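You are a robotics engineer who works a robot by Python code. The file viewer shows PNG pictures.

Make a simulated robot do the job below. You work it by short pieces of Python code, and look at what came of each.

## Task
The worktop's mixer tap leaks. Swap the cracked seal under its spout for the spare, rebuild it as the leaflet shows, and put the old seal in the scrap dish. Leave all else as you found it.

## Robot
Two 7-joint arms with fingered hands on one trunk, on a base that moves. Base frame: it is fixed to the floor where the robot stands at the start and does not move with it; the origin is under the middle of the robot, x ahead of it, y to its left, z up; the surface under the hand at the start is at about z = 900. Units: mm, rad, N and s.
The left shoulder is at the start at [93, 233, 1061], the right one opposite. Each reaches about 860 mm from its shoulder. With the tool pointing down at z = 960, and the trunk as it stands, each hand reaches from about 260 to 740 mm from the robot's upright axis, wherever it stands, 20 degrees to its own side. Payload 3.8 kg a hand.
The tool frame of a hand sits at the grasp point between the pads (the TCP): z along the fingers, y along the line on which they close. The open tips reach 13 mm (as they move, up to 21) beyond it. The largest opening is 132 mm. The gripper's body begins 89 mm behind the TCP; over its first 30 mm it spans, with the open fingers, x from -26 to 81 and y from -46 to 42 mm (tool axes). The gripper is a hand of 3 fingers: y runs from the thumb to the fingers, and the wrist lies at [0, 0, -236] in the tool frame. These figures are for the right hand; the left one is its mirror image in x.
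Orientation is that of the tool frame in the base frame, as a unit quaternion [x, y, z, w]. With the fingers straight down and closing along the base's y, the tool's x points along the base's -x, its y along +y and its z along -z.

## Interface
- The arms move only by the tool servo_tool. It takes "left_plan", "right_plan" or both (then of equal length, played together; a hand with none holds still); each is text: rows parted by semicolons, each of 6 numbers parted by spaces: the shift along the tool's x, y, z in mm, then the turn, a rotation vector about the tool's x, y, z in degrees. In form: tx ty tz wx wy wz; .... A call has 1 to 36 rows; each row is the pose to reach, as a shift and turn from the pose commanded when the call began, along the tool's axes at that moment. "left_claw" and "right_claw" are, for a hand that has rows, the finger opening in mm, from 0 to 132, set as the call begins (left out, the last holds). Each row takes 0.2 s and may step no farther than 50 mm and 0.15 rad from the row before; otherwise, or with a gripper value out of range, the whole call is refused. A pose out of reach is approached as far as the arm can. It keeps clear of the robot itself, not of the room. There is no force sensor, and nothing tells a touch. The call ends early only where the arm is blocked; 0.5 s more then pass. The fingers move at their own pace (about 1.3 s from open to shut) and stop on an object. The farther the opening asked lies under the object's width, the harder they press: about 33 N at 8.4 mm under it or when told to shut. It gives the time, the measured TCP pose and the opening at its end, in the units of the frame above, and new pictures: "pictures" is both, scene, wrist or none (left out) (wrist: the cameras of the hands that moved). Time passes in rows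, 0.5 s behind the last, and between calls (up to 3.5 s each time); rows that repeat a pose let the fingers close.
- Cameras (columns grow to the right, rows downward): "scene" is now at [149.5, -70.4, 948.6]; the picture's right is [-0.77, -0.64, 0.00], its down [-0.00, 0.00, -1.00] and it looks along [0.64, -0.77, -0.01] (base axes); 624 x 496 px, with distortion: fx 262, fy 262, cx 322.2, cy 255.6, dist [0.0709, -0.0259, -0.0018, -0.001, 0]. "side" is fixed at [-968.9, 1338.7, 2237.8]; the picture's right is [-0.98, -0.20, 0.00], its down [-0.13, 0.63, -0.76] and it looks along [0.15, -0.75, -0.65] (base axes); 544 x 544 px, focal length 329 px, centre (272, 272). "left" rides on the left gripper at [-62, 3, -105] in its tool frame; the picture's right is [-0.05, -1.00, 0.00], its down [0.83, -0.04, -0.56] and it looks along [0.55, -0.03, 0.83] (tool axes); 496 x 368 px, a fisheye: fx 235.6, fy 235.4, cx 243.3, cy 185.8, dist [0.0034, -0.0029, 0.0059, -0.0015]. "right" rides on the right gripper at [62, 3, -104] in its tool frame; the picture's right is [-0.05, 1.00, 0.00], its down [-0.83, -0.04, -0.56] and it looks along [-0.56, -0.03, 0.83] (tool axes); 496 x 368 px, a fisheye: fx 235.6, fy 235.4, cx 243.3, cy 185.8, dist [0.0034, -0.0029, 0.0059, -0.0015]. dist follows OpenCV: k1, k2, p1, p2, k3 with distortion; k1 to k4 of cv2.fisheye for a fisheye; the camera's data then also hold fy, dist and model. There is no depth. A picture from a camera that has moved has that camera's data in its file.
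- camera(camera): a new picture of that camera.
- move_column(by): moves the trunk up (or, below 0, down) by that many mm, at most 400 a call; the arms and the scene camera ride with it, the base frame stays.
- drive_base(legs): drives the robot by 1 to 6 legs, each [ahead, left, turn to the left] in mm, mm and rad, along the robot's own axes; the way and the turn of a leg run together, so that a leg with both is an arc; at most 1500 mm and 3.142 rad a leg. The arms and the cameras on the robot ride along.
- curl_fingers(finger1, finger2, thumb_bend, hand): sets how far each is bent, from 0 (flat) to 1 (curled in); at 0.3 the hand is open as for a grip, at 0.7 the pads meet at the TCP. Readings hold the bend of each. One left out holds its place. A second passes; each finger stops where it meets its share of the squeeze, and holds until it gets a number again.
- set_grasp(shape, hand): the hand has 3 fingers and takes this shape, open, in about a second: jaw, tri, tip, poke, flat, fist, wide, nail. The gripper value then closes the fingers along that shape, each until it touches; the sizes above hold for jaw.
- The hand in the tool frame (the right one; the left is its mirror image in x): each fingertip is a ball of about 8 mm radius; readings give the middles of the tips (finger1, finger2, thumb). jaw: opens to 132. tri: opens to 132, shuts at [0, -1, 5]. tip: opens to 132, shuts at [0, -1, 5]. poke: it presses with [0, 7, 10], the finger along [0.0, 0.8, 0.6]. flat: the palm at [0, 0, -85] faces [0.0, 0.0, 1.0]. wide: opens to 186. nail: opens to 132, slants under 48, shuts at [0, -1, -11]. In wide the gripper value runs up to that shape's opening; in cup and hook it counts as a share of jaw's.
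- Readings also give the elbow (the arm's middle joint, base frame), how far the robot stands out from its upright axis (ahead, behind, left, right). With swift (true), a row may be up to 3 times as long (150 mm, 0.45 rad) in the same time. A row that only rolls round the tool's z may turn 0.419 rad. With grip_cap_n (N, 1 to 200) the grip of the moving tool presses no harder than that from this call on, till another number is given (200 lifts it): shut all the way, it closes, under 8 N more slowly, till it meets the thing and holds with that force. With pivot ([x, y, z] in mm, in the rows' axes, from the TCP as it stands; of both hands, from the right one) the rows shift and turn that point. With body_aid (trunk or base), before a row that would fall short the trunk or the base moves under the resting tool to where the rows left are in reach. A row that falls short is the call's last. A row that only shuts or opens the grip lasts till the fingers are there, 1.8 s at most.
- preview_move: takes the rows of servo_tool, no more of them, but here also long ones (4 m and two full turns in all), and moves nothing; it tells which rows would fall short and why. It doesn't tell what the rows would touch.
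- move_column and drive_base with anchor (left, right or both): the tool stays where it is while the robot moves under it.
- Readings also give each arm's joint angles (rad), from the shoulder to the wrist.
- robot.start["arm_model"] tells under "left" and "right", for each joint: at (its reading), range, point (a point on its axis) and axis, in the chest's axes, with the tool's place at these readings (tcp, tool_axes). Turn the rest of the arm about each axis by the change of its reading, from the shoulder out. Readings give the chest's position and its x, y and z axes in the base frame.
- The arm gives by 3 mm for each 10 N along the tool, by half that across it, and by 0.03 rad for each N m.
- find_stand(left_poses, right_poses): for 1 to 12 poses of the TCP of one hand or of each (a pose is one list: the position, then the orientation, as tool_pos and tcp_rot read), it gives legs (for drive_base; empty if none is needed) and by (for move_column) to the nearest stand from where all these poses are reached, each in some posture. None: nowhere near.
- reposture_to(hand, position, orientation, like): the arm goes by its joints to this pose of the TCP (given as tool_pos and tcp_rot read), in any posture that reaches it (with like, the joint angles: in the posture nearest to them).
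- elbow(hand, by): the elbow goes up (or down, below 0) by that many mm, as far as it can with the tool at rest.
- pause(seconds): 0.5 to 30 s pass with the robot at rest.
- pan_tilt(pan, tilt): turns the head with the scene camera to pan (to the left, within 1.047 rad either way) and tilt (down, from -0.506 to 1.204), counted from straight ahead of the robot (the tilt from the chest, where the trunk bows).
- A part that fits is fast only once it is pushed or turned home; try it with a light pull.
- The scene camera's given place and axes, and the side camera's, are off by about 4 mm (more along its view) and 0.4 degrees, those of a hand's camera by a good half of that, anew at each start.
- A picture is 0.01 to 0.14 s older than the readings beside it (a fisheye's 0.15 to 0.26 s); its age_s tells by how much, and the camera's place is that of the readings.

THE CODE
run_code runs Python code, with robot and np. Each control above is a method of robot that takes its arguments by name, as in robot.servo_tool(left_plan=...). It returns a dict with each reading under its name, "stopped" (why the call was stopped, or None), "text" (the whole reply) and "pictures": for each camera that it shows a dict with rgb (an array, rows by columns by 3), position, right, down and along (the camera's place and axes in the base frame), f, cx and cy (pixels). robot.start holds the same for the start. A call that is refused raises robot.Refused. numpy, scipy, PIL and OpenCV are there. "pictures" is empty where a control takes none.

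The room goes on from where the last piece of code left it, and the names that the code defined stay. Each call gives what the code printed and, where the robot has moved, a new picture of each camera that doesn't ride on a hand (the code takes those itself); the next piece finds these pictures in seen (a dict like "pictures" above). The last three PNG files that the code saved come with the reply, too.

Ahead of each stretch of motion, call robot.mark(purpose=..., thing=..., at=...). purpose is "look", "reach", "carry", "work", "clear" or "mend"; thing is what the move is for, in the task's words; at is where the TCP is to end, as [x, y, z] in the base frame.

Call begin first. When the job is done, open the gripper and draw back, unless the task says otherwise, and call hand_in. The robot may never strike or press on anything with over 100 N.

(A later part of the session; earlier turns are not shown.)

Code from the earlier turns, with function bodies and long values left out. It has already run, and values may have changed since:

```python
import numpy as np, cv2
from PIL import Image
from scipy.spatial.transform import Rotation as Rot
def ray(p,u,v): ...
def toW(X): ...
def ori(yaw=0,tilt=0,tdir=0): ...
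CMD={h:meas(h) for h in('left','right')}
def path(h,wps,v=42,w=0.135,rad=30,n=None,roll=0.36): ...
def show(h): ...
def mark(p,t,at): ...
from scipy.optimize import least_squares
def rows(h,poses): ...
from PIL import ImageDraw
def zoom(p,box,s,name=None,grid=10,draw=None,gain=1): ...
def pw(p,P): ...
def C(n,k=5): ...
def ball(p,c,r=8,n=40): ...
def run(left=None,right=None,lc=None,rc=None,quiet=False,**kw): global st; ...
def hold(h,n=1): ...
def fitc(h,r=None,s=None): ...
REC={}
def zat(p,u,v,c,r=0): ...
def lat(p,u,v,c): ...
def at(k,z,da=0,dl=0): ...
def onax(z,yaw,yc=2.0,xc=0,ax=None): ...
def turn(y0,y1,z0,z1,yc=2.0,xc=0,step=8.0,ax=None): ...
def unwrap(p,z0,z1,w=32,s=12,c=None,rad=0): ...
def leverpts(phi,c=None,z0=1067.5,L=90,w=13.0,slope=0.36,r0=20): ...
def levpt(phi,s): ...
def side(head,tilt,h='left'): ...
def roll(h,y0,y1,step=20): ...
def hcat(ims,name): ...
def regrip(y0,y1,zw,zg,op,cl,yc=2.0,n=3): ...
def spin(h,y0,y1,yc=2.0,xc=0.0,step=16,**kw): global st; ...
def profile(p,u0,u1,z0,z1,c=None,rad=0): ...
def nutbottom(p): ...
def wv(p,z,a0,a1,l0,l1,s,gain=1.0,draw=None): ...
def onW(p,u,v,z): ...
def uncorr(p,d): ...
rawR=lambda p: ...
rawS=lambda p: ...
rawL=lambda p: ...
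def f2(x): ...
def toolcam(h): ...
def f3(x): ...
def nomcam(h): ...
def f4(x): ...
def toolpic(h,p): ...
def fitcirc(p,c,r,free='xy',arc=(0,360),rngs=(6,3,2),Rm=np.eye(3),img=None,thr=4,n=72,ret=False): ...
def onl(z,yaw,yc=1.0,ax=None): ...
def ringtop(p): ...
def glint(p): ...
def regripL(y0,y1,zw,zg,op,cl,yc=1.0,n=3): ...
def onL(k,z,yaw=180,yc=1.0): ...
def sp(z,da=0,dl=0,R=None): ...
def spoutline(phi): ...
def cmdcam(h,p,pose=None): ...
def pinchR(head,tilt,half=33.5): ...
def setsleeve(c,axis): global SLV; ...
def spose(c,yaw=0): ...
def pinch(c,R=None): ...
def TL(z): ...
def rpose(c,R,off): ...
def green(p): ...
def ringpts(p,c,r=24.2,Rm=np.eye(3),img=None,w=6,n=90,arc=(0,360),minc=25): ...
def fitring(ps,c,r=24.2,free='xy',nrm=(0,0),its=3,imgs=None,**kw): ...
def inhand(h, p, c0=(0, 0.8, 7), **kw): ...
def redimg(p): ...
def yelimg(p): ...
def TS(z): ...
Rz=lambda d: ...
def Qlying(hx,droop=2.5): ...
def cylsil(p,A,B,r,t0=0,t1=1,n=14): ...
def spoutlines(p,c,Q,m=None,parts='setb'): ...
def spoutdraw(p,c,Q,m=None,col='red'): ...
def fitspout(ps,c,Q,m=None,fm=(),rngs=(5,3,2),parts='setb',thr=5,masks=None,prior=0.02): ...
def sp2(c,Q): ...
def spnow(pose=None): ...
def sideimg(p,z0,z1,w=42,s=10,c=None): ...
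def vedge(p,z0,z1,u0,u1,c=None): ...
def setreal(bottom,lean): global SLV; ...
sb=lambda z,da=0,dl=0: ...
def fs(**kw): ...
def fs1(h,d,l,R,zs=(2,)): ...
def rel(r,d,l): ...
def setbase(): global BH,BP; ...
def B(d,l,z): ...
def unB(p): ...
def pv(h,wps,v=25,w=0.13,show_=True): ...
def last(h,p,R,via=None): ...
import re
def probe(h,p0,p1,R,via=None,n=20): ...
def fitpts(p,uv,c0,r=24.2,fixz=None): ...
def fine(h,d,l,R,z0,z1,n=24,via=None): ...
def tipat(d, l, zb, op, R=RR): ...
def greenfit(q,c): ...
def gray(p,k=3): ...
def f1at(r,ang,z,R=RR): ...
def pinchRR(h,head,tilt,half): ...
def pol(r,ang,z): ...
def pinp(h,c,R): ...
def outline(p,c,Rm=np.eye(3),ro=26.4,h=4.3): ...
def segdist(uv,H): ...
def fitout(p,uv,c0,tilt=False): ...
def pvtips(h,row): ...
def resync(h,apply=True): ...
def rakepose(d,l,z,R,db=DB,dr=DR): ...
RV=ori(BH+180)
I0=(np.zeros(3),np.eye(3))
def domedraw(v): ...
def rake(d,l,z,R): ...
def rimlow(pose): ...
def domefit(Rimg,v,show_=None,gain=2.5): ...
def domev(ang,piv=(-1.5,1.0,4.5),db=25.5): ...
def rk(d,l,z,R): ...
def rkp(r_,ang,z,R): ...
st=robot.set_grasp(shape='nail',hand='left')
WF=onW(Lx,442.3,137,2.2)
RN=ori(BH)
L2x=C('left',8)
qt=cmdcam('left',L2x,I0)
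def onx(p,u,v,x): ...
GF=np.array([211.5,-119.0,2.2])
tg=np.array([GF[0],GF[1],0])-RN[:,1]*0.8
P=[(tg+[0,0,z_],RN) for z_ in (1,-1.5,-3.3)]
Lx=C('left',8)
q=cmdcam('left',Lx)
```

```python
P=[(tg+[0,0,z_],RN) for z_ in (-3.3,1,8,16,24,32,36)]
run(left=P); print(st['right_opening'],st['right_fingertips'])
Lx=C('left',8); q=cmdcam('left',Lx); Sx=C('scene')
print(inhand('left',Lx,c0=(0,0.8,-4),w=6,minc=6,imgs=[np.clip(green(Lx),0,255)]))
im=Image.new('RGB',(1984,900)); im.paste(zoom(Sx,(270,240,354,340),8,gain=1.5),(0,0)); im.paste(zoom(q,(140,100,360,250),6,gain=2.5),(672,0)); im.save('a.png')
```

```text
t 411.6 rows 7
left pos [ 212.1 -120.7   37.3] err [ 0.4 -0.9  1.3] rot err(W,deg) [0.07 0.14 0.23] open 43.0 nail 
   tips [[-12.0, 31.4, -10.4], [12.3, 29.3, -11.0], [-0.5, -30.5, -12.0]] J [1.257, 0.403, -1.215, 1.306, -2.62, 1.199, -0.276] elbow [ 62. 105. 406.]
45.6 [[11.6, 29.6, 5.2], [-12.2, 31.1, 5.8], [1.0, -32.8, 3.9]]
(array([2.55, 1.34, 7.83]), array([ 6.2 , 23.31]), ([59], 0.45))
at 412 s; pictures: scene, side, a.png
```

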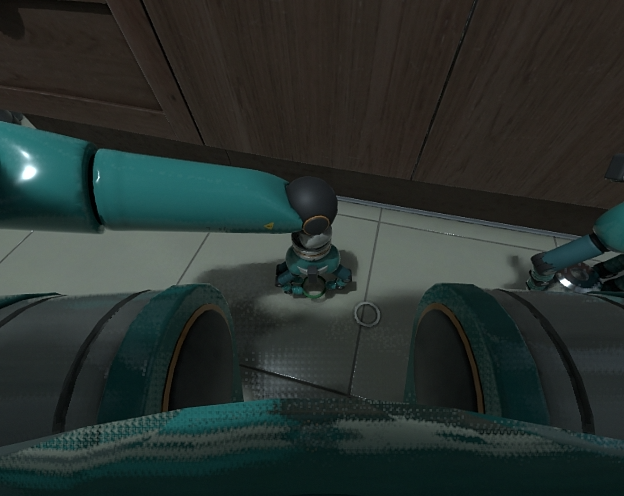

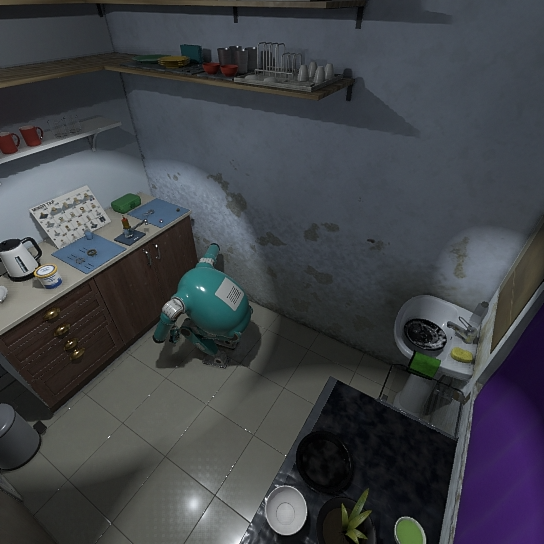

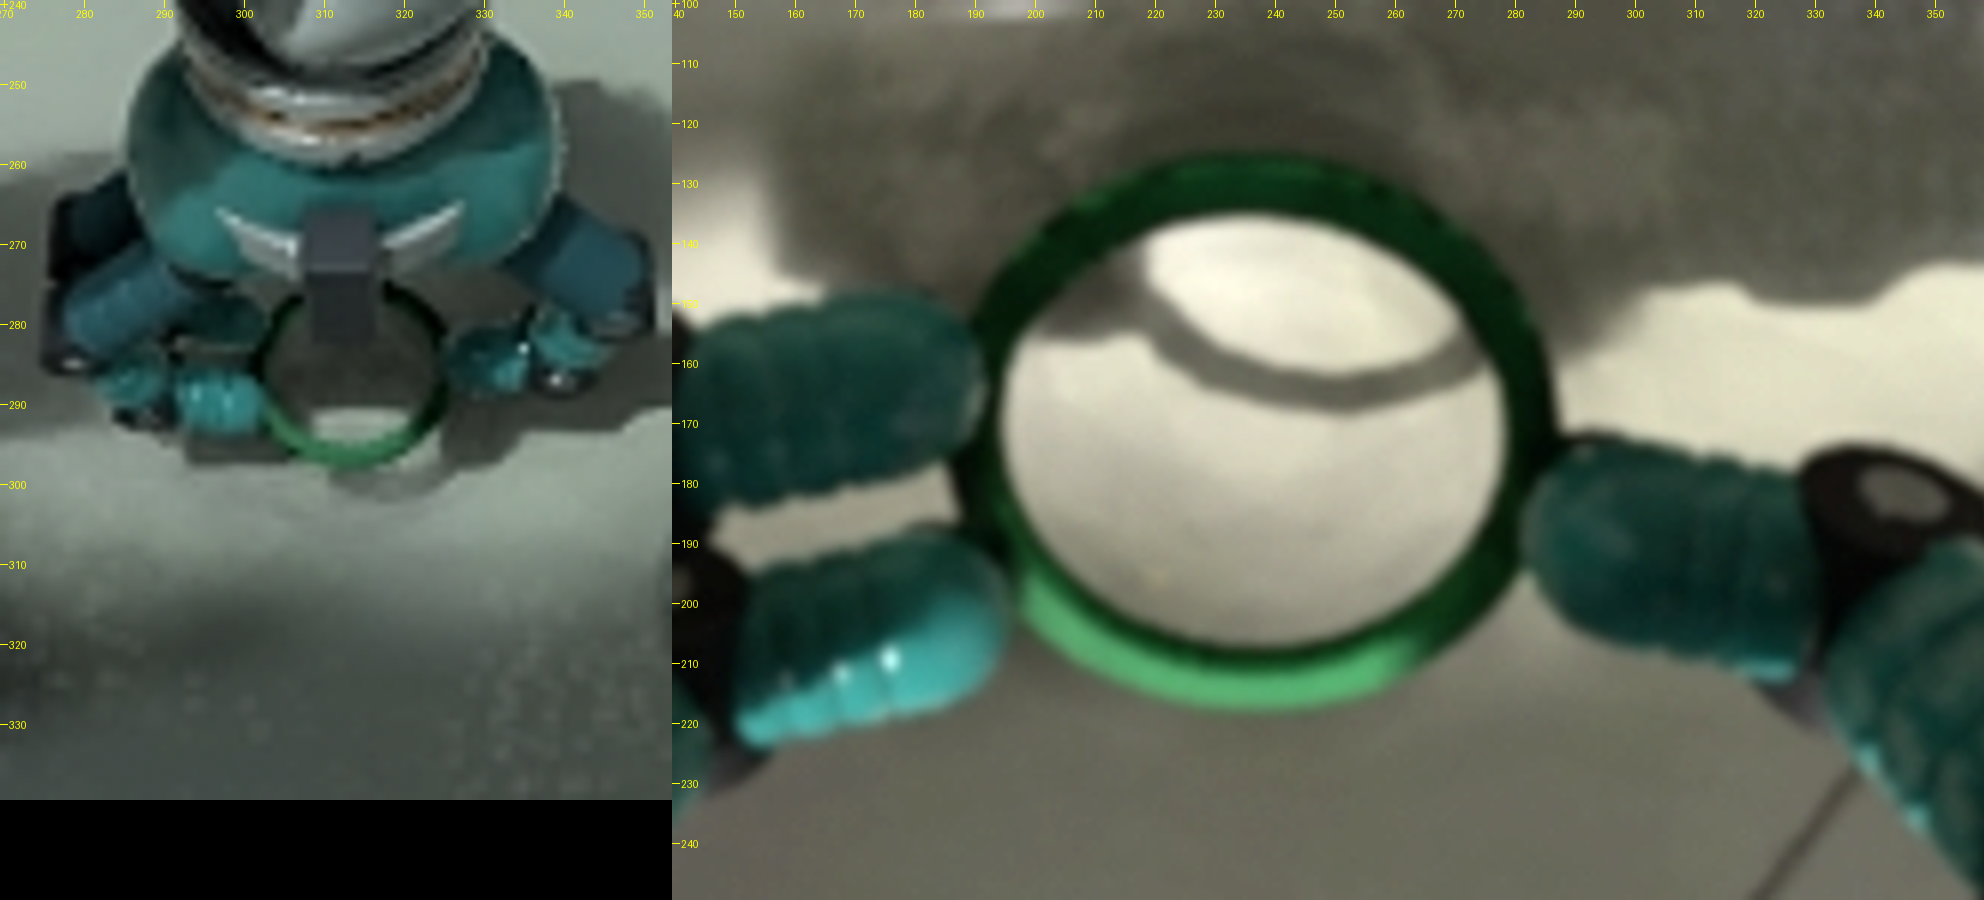

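```python
def ringedges(h,p,c0,nrm0=(0,0),show_=None,skip=None,gain=2.5,ro=26.4,ri=22.0,hh=4.3,thr=3,ch=None):
    """fit outer and inner silhouettes of a flat ring, in the tool frame"""
    qq=cmdcam(h,p,I0); img=p['rgb'].astype(np.float32); g=np.log(img[...,0]+12) if ch is None else ch
    v=np.array([*c0,*nrm0],float); t=np.radians(np.arange(0,360,4))
    def sil(v,which,tt):
        Q_=Rot.from_rotvec(np.radians([v[3],v[4],0])).as_matrix(); r_=ro if which>0 else ri
        cen=pw(qq,[v[:3]])[0]; best=None
        for s,dr in((-1,.35),(1,.35),(-.7,0),(.7,0)):
            uv=pw(qq,v[:3]+np.stack([(r_-which*dr)*np.cos(tt),(r_-which*dr)*np.sin(tt),0*tt+s*hh/2],-1)@Q_.T); d=np.linalg.norm(uv-cen,axis=1)*which
            if best is None: best,bd=uv,d
            else: m=d>bd; best=np.where(m[:,None],uv,best); bd=np.maximum(d,bd)
        return best
    for rg in (5,3,2):
        E=[]
        for which in(1,-1):
            tt=t if which<0 else t[np.abs(np.cos(t))>0.72]
            uv=sil(v,which,tt); tg_=sil(v,which,tt+.02)-sil(v,which,tt-.02); nn=np.stack([tg_[:,1],-tg_[:,0]],-1); nn/=np.linalg.norm(nn,axis=1)[:,None]
            s=np.linspace(-rg,rg,41); X=(uv[:,None]+nn[:,None]*s[None,:,None]).astype(np.float32)
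            pr=cv2.remap(np.exp(g).astype(np.float32) if ch is None else g,X[...,0],X[...,1],cv2.INTER_CUBIC); d=np.abs(np.gradient(pr,s,axis=1)); j=d[:,2:-2].argmax(1)+2
            ok=(d[np.arange(len(tt)),j]>thr)&(j>2)&(j<38); E.append((which,tt[ok],(uv+nn*s[j][:,None])[ok],nn[ok]))
        f=lambda v:np.concatenate([((sil(v,w_,tt)-e)*nn).sum(1) for w_,tt,e,nn in E])
        s=least_squares(f,v+1e-3,loss='cauchy',f_scale=.4,x_scale=1.0); v=s.x
    if show_:
        im=zoom(qq,(170,110,310,230),8,gain=gain); d=ImageDraw.Draw(im)
        for w_ in(1,-1):
            for u_,v_ in sil(v,w_,t): x,y=(u_-170+.5)*8,(v_-110+.5)*8; d.ellipse([x-1,y-1,x+1,y+1],fill='red')
        im.save(show_)
    return np.round(v,2),[len(e[1]) for e in E],round(float(np.median(abs(s.fun))),2)
print(ringedges('left',Lx,(0,0.8,-3),show_='a.png'))
REC['green_up']=dict(cmd=CMD['left'],L=Lx)
print('white',unB(WF))
for d,l in [(358,-87),(440,-130),(430,-90),(440,-60),(380,-200),(420,-180)]:
    o=[]
    for yw in (BH+180,):
        r,_=pv('right',[(B(385,-230,170),ori(yw)),(B(d,l,90),ori(yw)),(B(d,l,0 if d==358 else 30),ori(yw))],v=45); t_=r['text'].split('\n')[0]
        m=re.search(r'\(row (\d+): ([^;]*); short by ([\d.]+)',t_); o.append('ok' if not m else m.group(1)+m.group(2)[8:34]+m.group(3))
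    print(d,l,o,'cam a',B(d+85,l,0)[0])
```

```text
(array([-1.17,  0.76, -0.81, -0.  ,  2.07]), [25, 90], 0.27)
white [357.731 -86.966   2.2  ]
358 -87 ['ok'] cam a 278.30069258648473
440 -130 ['ok'] cam a 368.53730578291334
430 -90 ['ok'] cam a 348.6985279063009
440 -60 ['ok'] cam a 350.7446897217711
380 -200 ['ok'] cam a 328.30050965115436
420 -180 ['ok'] cam a 361.90317985752404
at 412 s; pictures: scene, side, a.png
```

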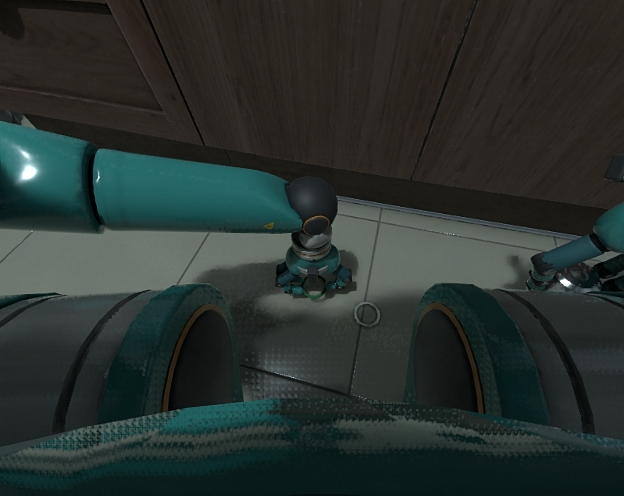

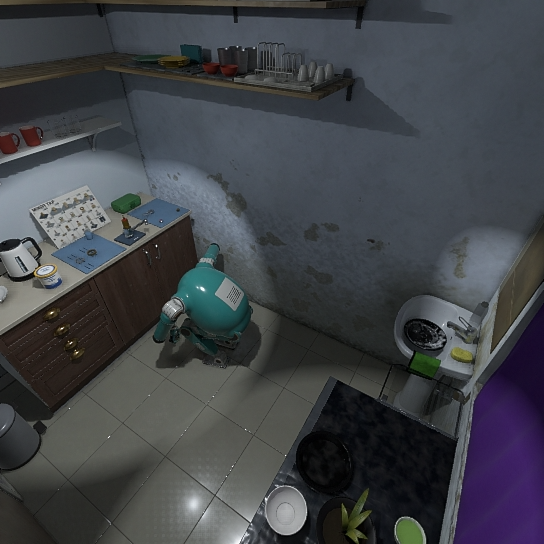

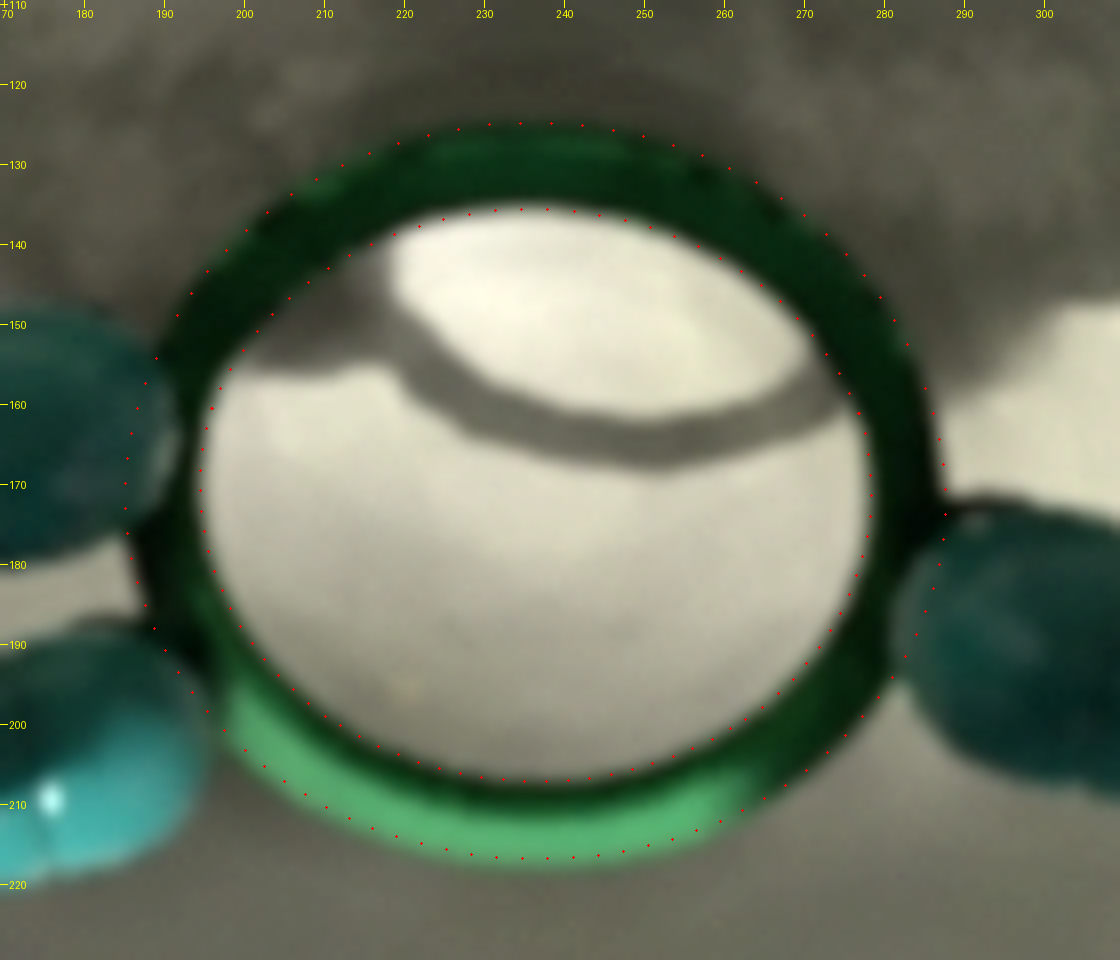

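```python
Rx=C('right'); print(domefit(Rx,domev(-4.5)))
Qd=Rot.from_euler('y',-4.5,degrees=True).as_matrix(); RVd=RV@Qd.T; db_=np.array([-3.5,0.6,29.9])
DF=B(435,-105,0)
PR=path('right',[(B(390,-240,170),RV),(DF+[0,0,70]-RVd@db_,RVd),(DF+[0,0,8]-RVd@db_,RVd)],v=36,rad=50)+[(DF+[0,0,z_]-RVd@db_,RVd) for z_ in (3,0)]
PL=path('left',[(B(400,130,60),RN),(B(385,250,75),RN)],v=30,rad=40)
r=robot.preview_move(left_plan=rows('left',PL+[PL[-1]]*(len(PR)-len(PL))),right_plan=rows('right',PR)); print(r['text']); assert r['text'].startswith('every row')
mark('mend','dome, to carry the white ring on',PR[-1][0])
run(left=PL,right=PR)
Lx=C('left',8); Rx=C('right',8)
print(ringedges('left',Lx,(-1,0.8,-1),show_='b.png'))
zoom(Rx,(124,60,372,260),5,'a.png',gain=2)
```

```text
[(array([ -0.71,   1.18, -19.47]), 8.8, 63, 0.11), (array([ -0.31,   1.15, -21.22]), 19.9, 55, 0.35)]
every row is in reach
left fingertips at the last pose, as now bent (base frame): [[177.0, 76.0, 85.0], [153.0, 77.0, 86.0], [159.0, 16.0, 86.0]]
right fingertips at the last pose, as now bent (base frame): [[189.0, -342.0, 26.0], [165.0, -341.0, 23.0], [183.0, -279.0, 26.0]]
t 414.3 rows 12
left pos [137.5 101.2  76. ] err [0.9 0.9 1. ] rot err(W,deg) [-0.03  0.11  0.23] open 42.9 nail 
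   tips [[-10.9, 30.9, -11.0], [12.3, 29.3, -11.0], [-0.5, -30.5, -12.0]] J [1.044, 1.052, -1.133, 1.77, -2.499, 1.021, -0.396] elbow [-23. 280. 489.]
right pos [ 275.7 -228.4   29.9] err [-0.4  1.  -0.2] rot err(W,deg) [-0.23 -0.05  0.04] open 45.6 jaw 
   tips [[11.6, 29.6, 5.2], [-12.2, 31.1, 5.8], [1.0, -32.8, 3.9]] J [1.194, 0.6, -1.162, 1.4, -2.658, 1.1, -0.342] elbow [ 211. -487.  417.]
(array([-0.64,  0.75,  0.42,  0.28,  1.62]), [41, 90], 0.3)
at 414 s; pictures: scene, side, b.png, a.png
```

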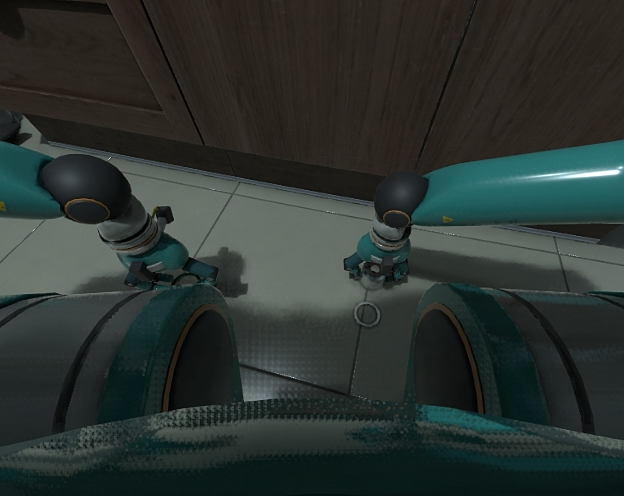

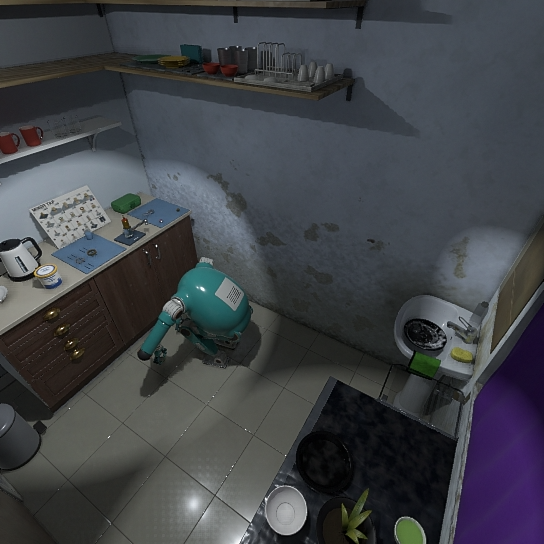

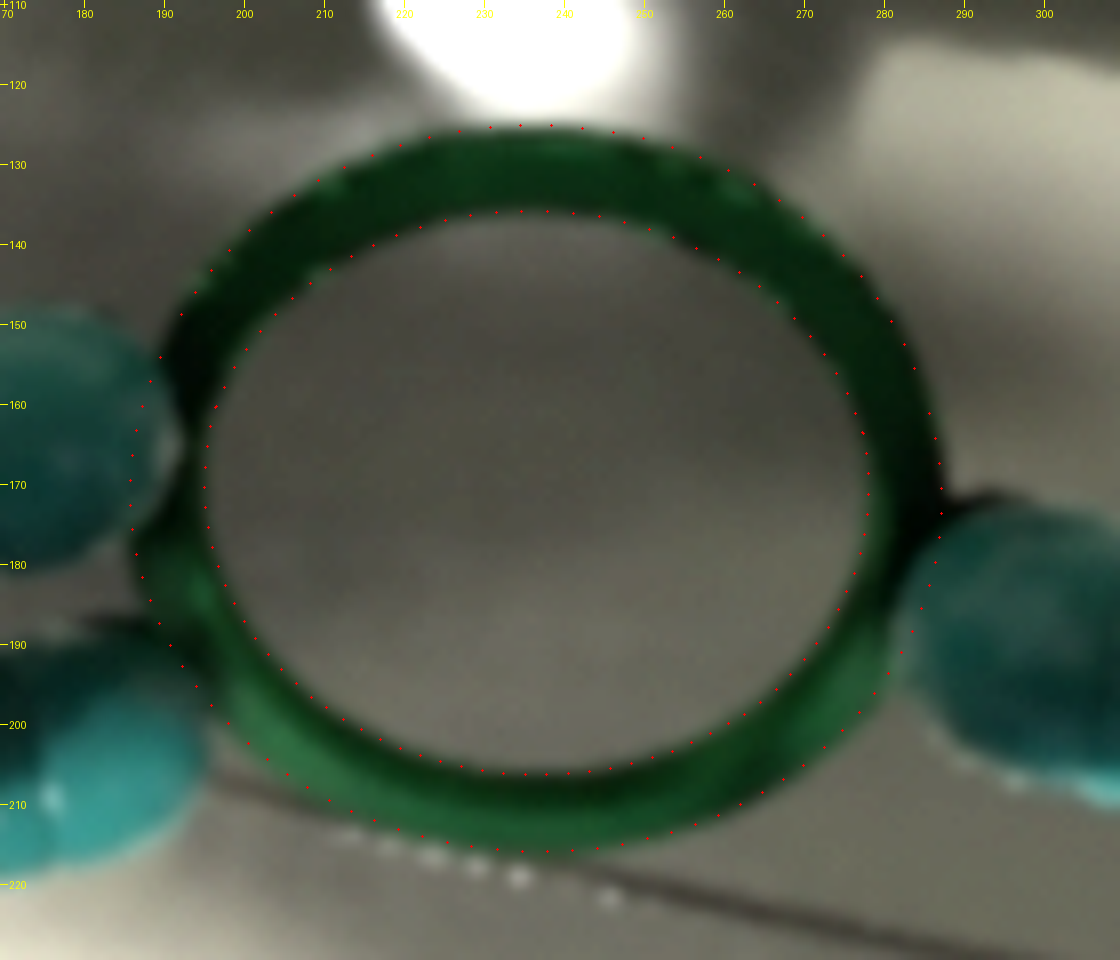

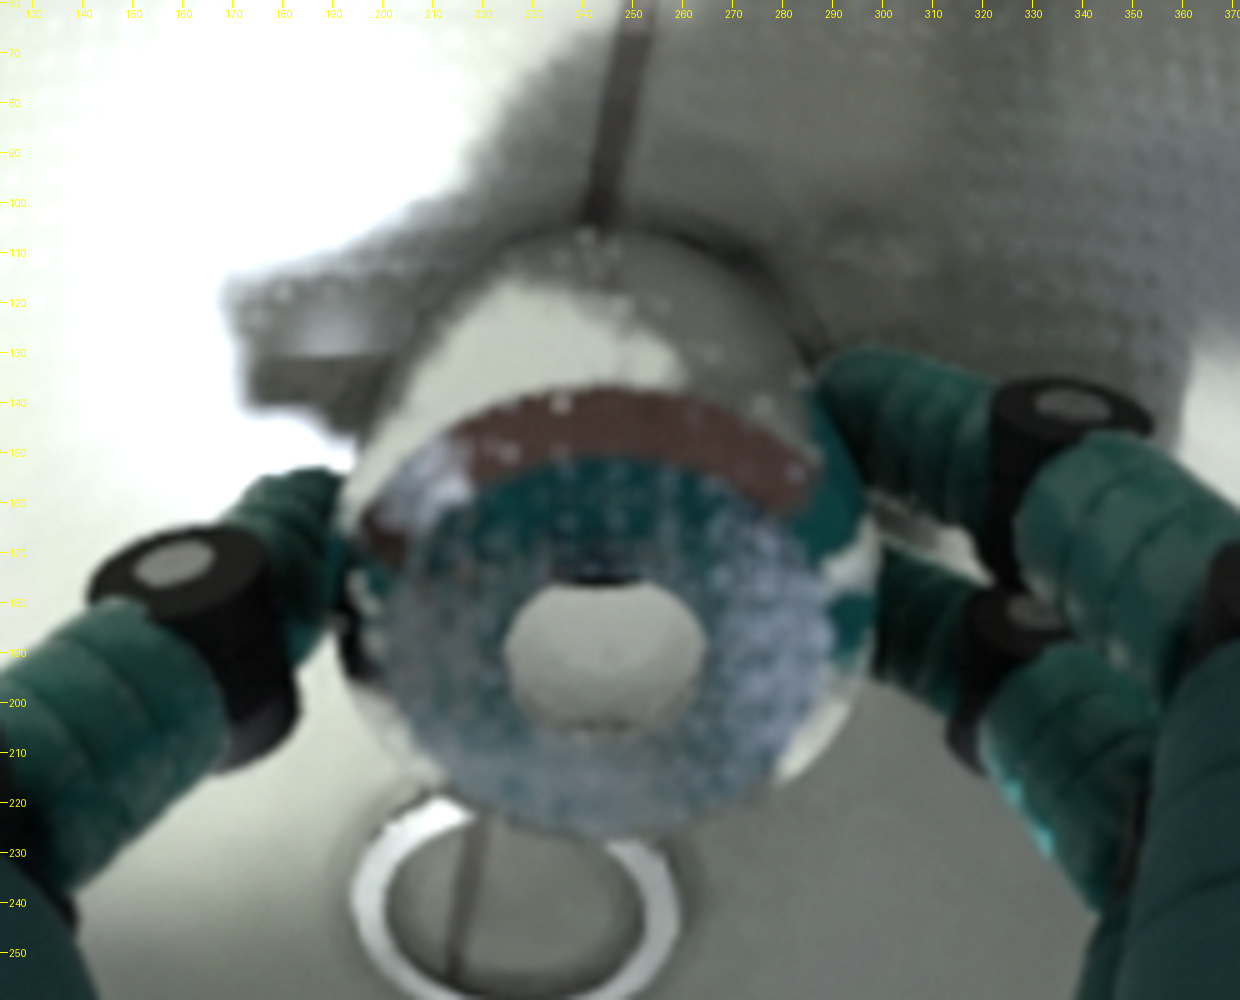

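```python
st=robot.set_grasp(shape='nail',hand='right'); show('right')
Rx=C('right',6); q=cmdcam('right',Rx)
print(fitcirc(q,DF+[0,0,50],8.8,free='xy'),fitcirc(q,DF+[0,0,50],19.9,free='xy'),DF)
WF2=onW(q,226.5,241,2.2); print(unB(WF2),unB(WF)); WF=(WF+WF2)/2
mark('mend','white ring',WF)
tgw=np.array([WF[0],WF[1],0])-RV[:,1]*0.8
p0=CMD['right'][0]
P=path('right',[(p0+[0,0,52],RV),(tgw+[0,0,78],RV),(tgw+[0,0,24],RV)],v=26,rad=22)+[(tgw+[0,0,22],RV)]
r=robot.preview_move(right_plan=rows('right',P)); print(r['text']); assert r['text'].startswith('every row')
for p_,R_ in P: print((unB(p_)).round(),end=' ')
run(right=P,rc=58)
Rx=C('right',8); q=cmdcam('right',Rx); zoom(q,(140,20,360,240),6,'a.png',gain=2)
```

```text
right pos [ 275.8 -228.5   30.3] err [-0.3  0.9  0.2] rot err(W,deg) [-0.23 -0.05  0.04] open 124.1 nail 
   tips [[12.8, 69.8, 5.5], [-11.4, 73.0, 5.5], [0.3, -72.5, 5.5]] J [1.194, 0.602, -1.162, 1.401, -2.658, 1.101, -0.34] elbow [ 211. -487.  417.]
(array([ 276.92, -230.62,   50.  ]), 8.8, 67, 0.22) (array([ 276.49, -230.44,   50.  ]), 19.9, 48, 0.54) [ 275.139 -230.281    0.   ]
[361.098 -87.98    2.2  ] [357.731 -86.966   2.2  ]
every row is in reach
right fingertips at the last pose, as now bent (base frame): [[110.0, -359.0, 16.0], [86.0, -357.0, 16.0], [112.0, -213.0, 17.0]]
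[ 436. -104.   41.] [ 436. -104.   66.] [ 420. -101.   81.] [396. -95.  80.] [373. -90.  78.] [360. -87.  60.] [359. -87.  35.] [359. -87.  24.] [359. -87.  22.] t 417.5 rows 9
right pos [ 197.1 -231.9   20.9] err [-0.3 -0.2 -1.1] rot err(W,deg) [-0.04 -0.25  0.29] open 57.7 nail 
   tips [[12.0, 37.4, -3.9], [-12.1, 37.4, -3.7], [-0.7, -38.3, -5.0]] J [1.114, 0.571, -1.215, 1.484, -2.704, 1.157, -0.253] elbow [ 182. -493.  406.]
at 418 s; pictures: scene, side, a.png
```

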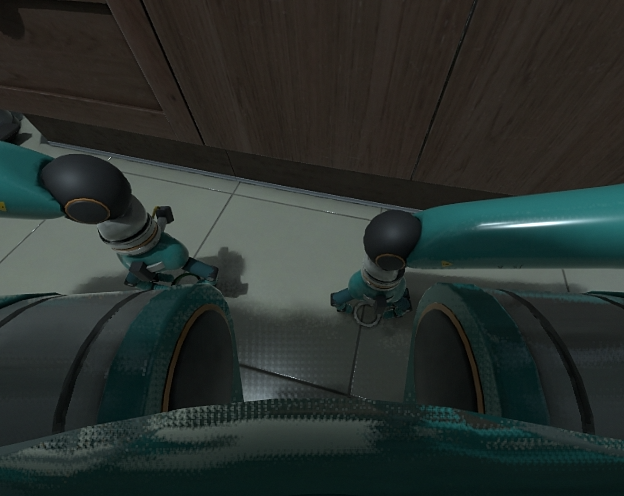

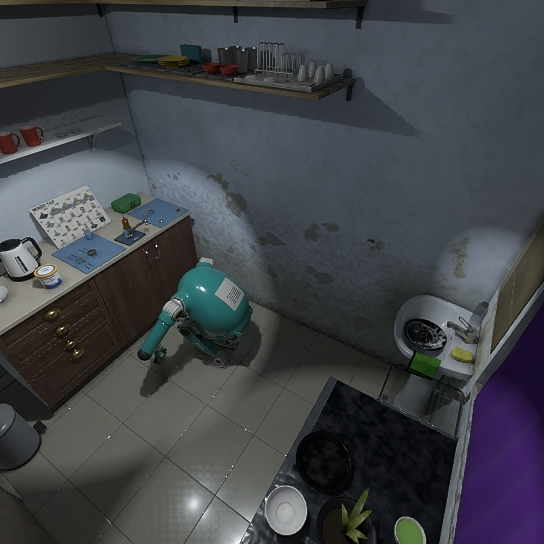

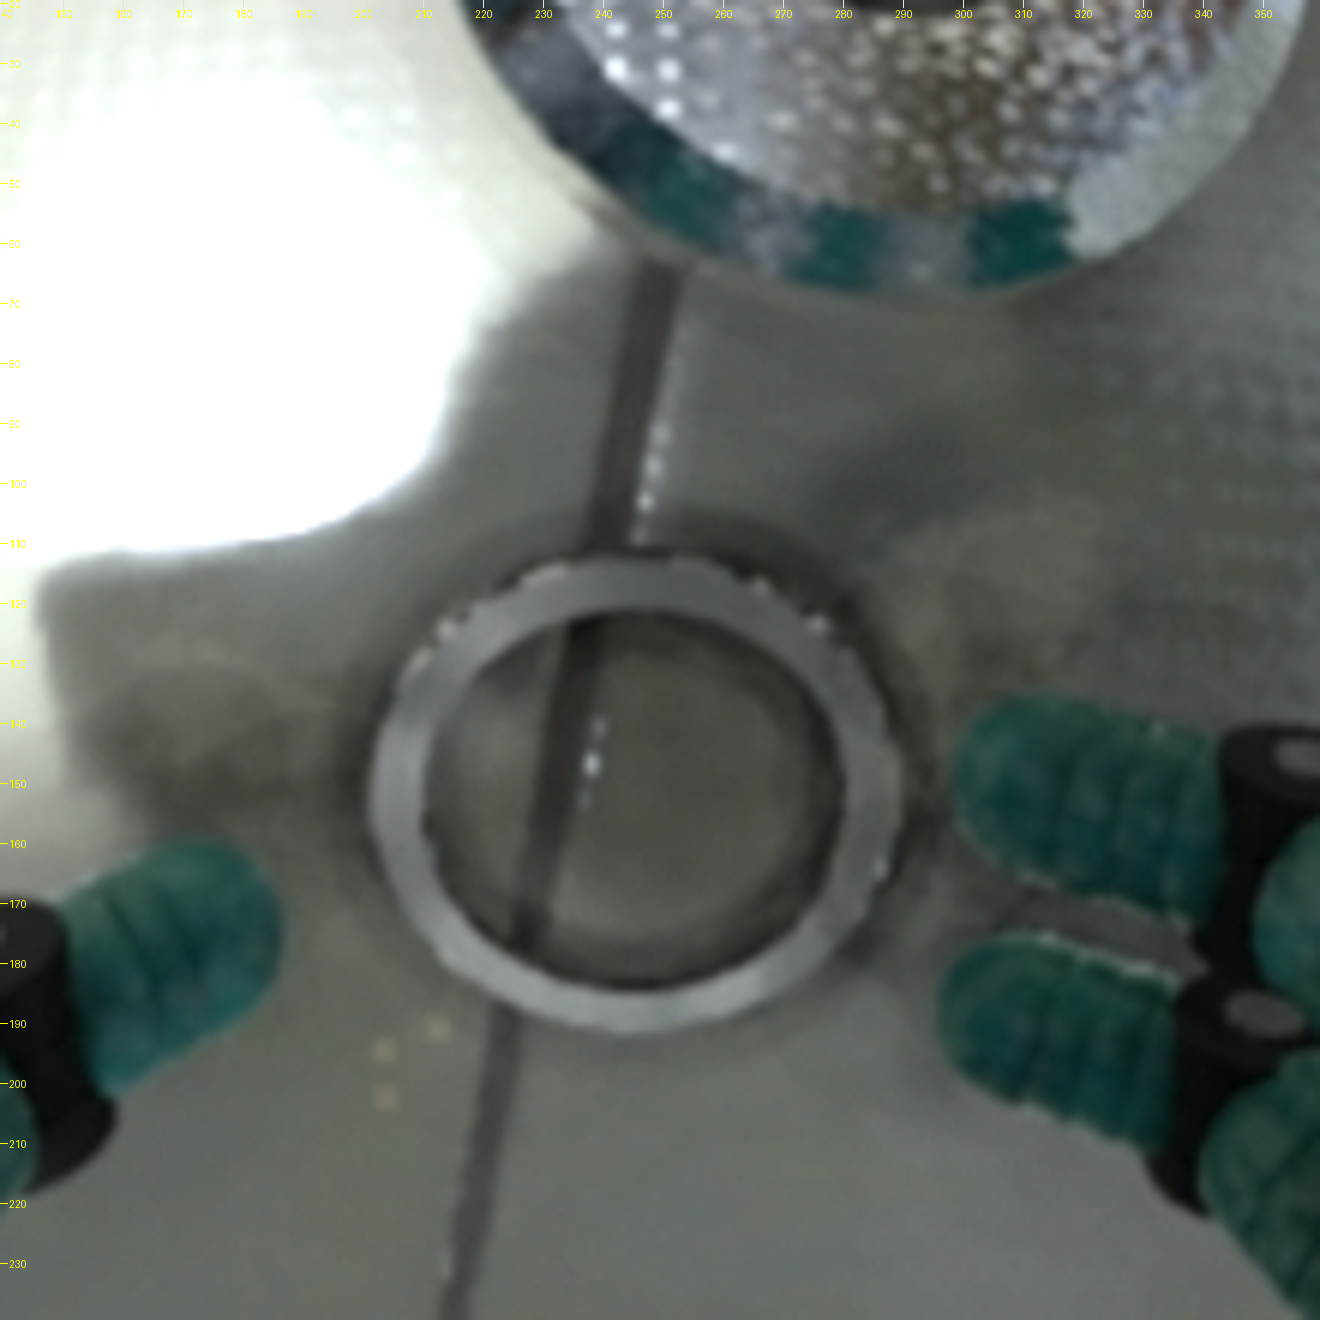

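```python
for r_ in (26.2,21.5):
    print(fitcirc(q,[WF[0],WF[1],4.3],r_,free='xyr',thr=2), fitcirc(q,[WF[0],WF[1],4.3],r_,free='xyz',thr=2))
print(WF,CMD['right'][0])
```

```text
(array([ 197.15, -233.99,    4.3 ]), np.float64(25.79), 72, 0.22) (array([ 196.22, -234.21,    2.36]), 26.2, 72, 0.22)
(array([ 196.98, -233.86,    4.3 ]), np.float64(20.83), 72, 0.15) (array([ 195.06, -234.31,    0.33]), 21.5, 72, 0.15)
[ 197.58  -232.542    2.2  ] [ 197.378 -231.768   22.   ]
at 418 s; pictures: none, as the robot has not moved
```

```python
WF=np.array([197.1,-233.9,2.2]); tgw=np.array([WF[0],WF[1],0])-RV[:,1]*0.7
run(right=[(tgw+[0,0,z_],RV) for z_ in (18,12,6,1.5,-1.5,-2.6)],rc=48)
run(right=hold('right',4),rc=34,grip_cap_n=6)
run(right=[(tgw+[0,0,z_],RV) for z_ in (1,8,16,24,32,38)])
Rx=C('right',8); zoom(Rx,(140,90,360,240),7,'a.png',gain=2)
print(st['left_opening'])
```

```text
t 419.2 rows 6
right pos [ 197.5 -231.4    0.6] err [0.6 1.9 3.2] rot err(W,deg) [-0.15 -0.29  0.17] open 48.0 nail 
   tips [[11.5, 30.0, -12.0], [-11.2, 30.6, -12.2], [-0.2, -33.0, -12.1]] J [1.112, 0.531, -1.223, 1.375, -2.709, 1.089, -0.274] elbow [ 179. -482.  399.]
t 420.9 rows 4
right pos [ 196.6 -232.1    0. ] err [-0.3  1.1  2.6] rot err(W,deg) [-0.15 -0.29  0.29] open 36.9 nail 
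   tips [[11.5, 24.8, -12.6], [-12.7, 25.5, -11.7], [-0.2, -26.8, -11.8]] J [1.112, 0.532, -1.222, 1.374, -2.707, 1.086, -0.276] elbow [ 179. -482.  399.]
t 422.5 rows 6
right pos [ 198.6 -233.3   38.5] err [ 1.7 -0.1  0.5] rot err(W,deg) [-0.04 -0.25  0.17] open 33.0 nail 
   tips [[12.4, 25.7, -10.8], [-11.9, 25.8, -10.3], [-0.5, -26.0, -12.2]] J [1.114, 0.602, -1.206, 1.557, -2.698, 1.201, -0.239] elbow [ 191. -501.  408.]
42.8
at 423 s; pictures: scene, side, a.png
```

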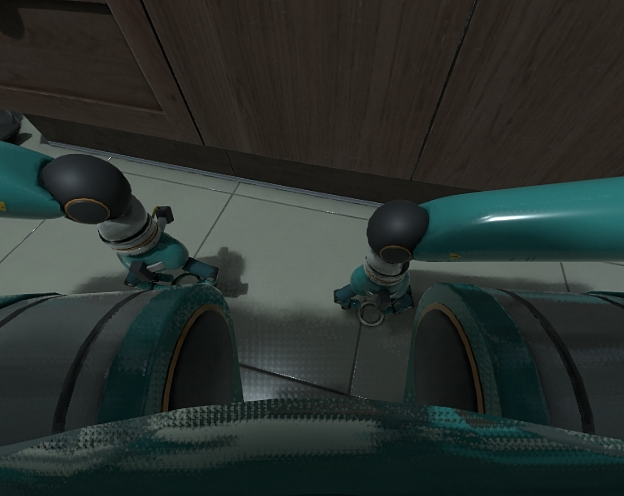

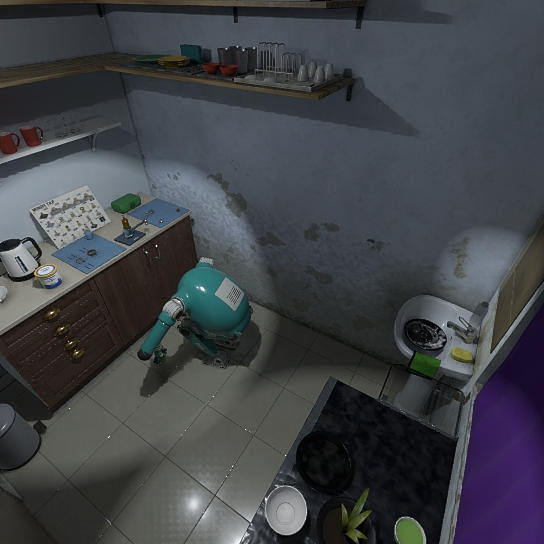

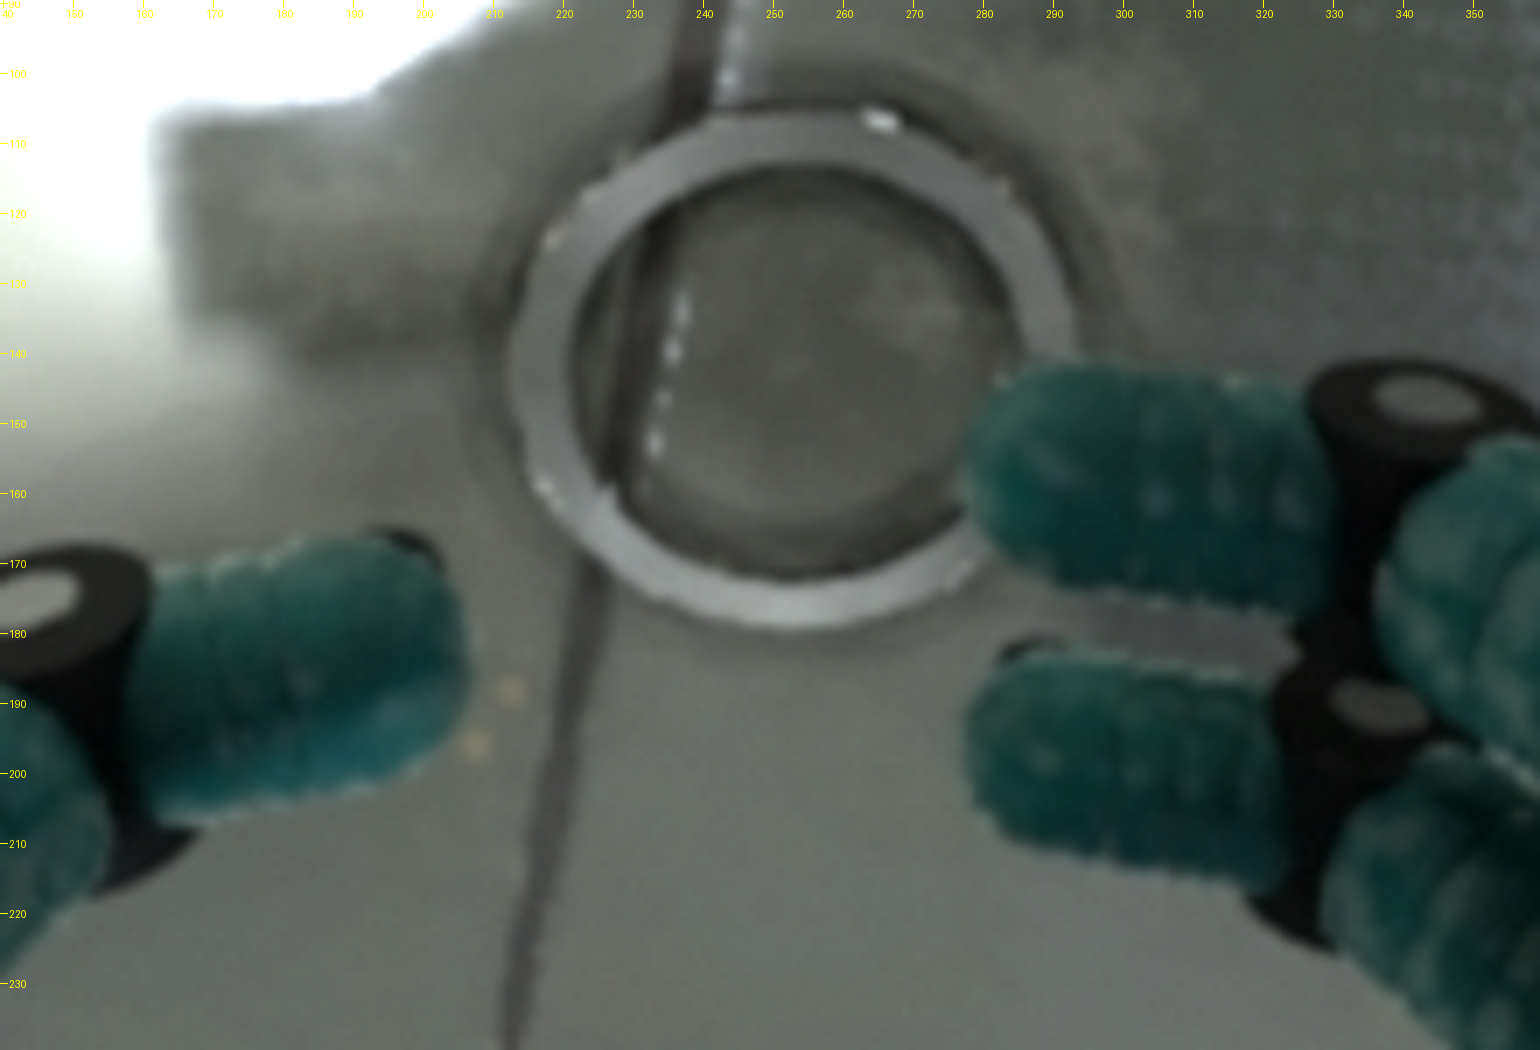

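```python
q=cmdcam('right',Rx); c_=onW(q,253,142.3,4.3)
o=[fitcirc(q,c_,r_,free='xy',thr=2,arc=(-60,200)) for r_ in (25.8,20.85)]; print(o)
WF=np.array([*(o[0][0][:2]+o[1][0][:2])/2,2.2]); tgw=np.array([WF[0],WF[1],0])-RV[:,1]*0.7; print(WF)
run(right=[(tgw+[0,0,z_],RV) for z_ in (33,24,15,9,6,5)],rc=52,grip_cap_n=200)
Rx=C('right',8); q=cmdcam('right',Rx); zoom(Rx,(140,90,360,240),7,'a.png',gain=2)
o=[fitcirc(q,[*WF[:2],4.3],r_,free='xyz',thr=2) for r_ in (25.8,20.85)]; print(o, [RV.T@(x[0]-CMD['right'][0]) for x in o])
```

```text
[(array([ 197.19, -240.03,    4.3 ]), 25.8, 69, 0.44), (array([ 197.63, -240.36,    4.3 ]), 20.85, 72, 0.24)]
[ 197.41  -240.195    2.2  ]
t 423.8 rows 6
right pos [ 197.2 -239.8    5.3] err [-0.1 -0.3  0.3] rot err(W,deg) [-0.04 -0.25  0.17] open 51.3 nail 
   tips [[11.1, 34.5, -8.1], [-12.4, 34.0, -8.6], [0.1, -35.3, -9.7]] J [1.103, 0.564, -1.22, 1.421, -2.707, 1.1, -0.271] elbow [ 183. -494.  398.]
[(array([ 199.91, -239.92,    1.99]), 25.8, 72, 0.2), (array([ 199.68, -240.01,    1.81]), 20.85, 72, 0.14)] [array([2.488, 1.067, 3.01 ]), array([2.243, 1.096, 3.19 ])]
at 424 s; pictures: scene, side, a.png
```

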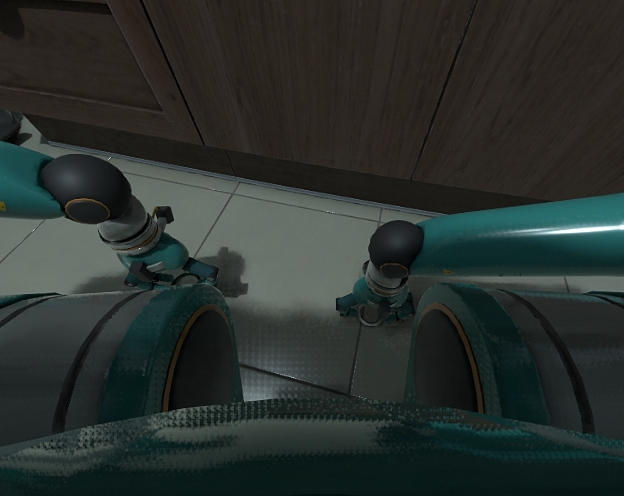

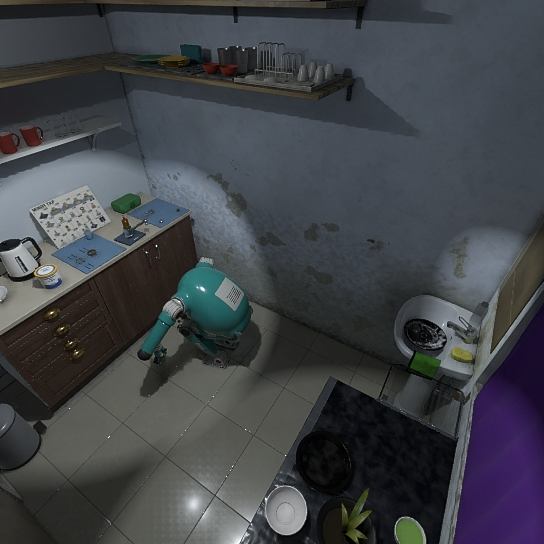

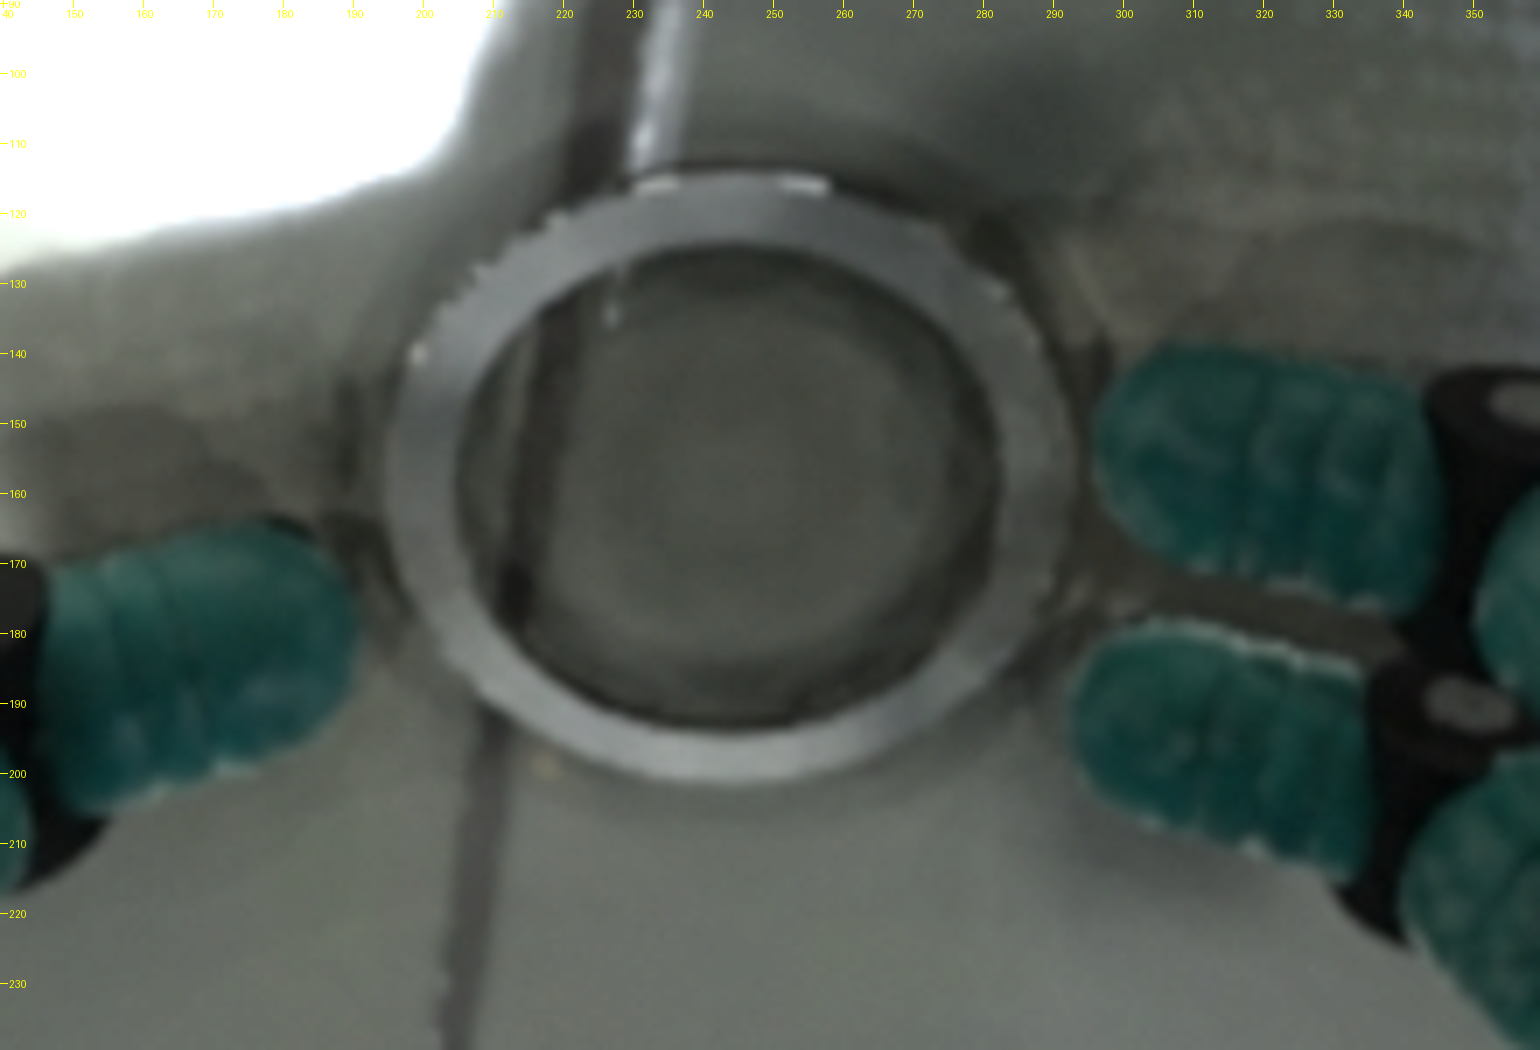

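```python
tgw=CMD['right'][0]+RV@[2.8,0.3,0]; tgw[2]=0
run(right=[(tgw+[0,0,z_],RV) for z_ in (3.5,1.5,0.3)])
run(right=[(tgw+[0,0,z_],RV) for z_ in (-1.6,-2.8,-3,-3,-3,-3)],rc=34,grip_cap_n=6)
Rx=C('right',8); zoom(Rx,(140,90,360,240),7,'a.png',gain=2)
```

```text
t 424.8 rows 3
right pos [ 200.8 -239.2    1.3] err [ 0.8 -0.1  1. ] rot err(W,deg) [-0.15 -0.29  0.17] open 51.2 nail 
   tips [[11.1, 34.5, -8.1], [-12.4, 34.0, -8.6], [0.1, -35.3, -9.7]] J [1.107, 0.553, -1.22, 1.391, -2.702, 1.082, -0.281] elbow [ 179. -488.  402.]
t 426.1 rows 6
right pos [ 199.7 -238.8   -3.4] err [-0.4  0.3 -0.4] rot err(W,deg) [ 0.07 -0.22  0.29] open 42.6 nail 
   tips [[11.9, 29.1, -10.5], [-11.7, 28.9, -10.8], [0.5, -31.8, -11.9]] J [1.107, 0.548, -1.22, 1.375, -2.702, 1.072, -0.284] elbow [ 180. -488.  403.]
at 426 s; pictures: scene, side, a.png
```

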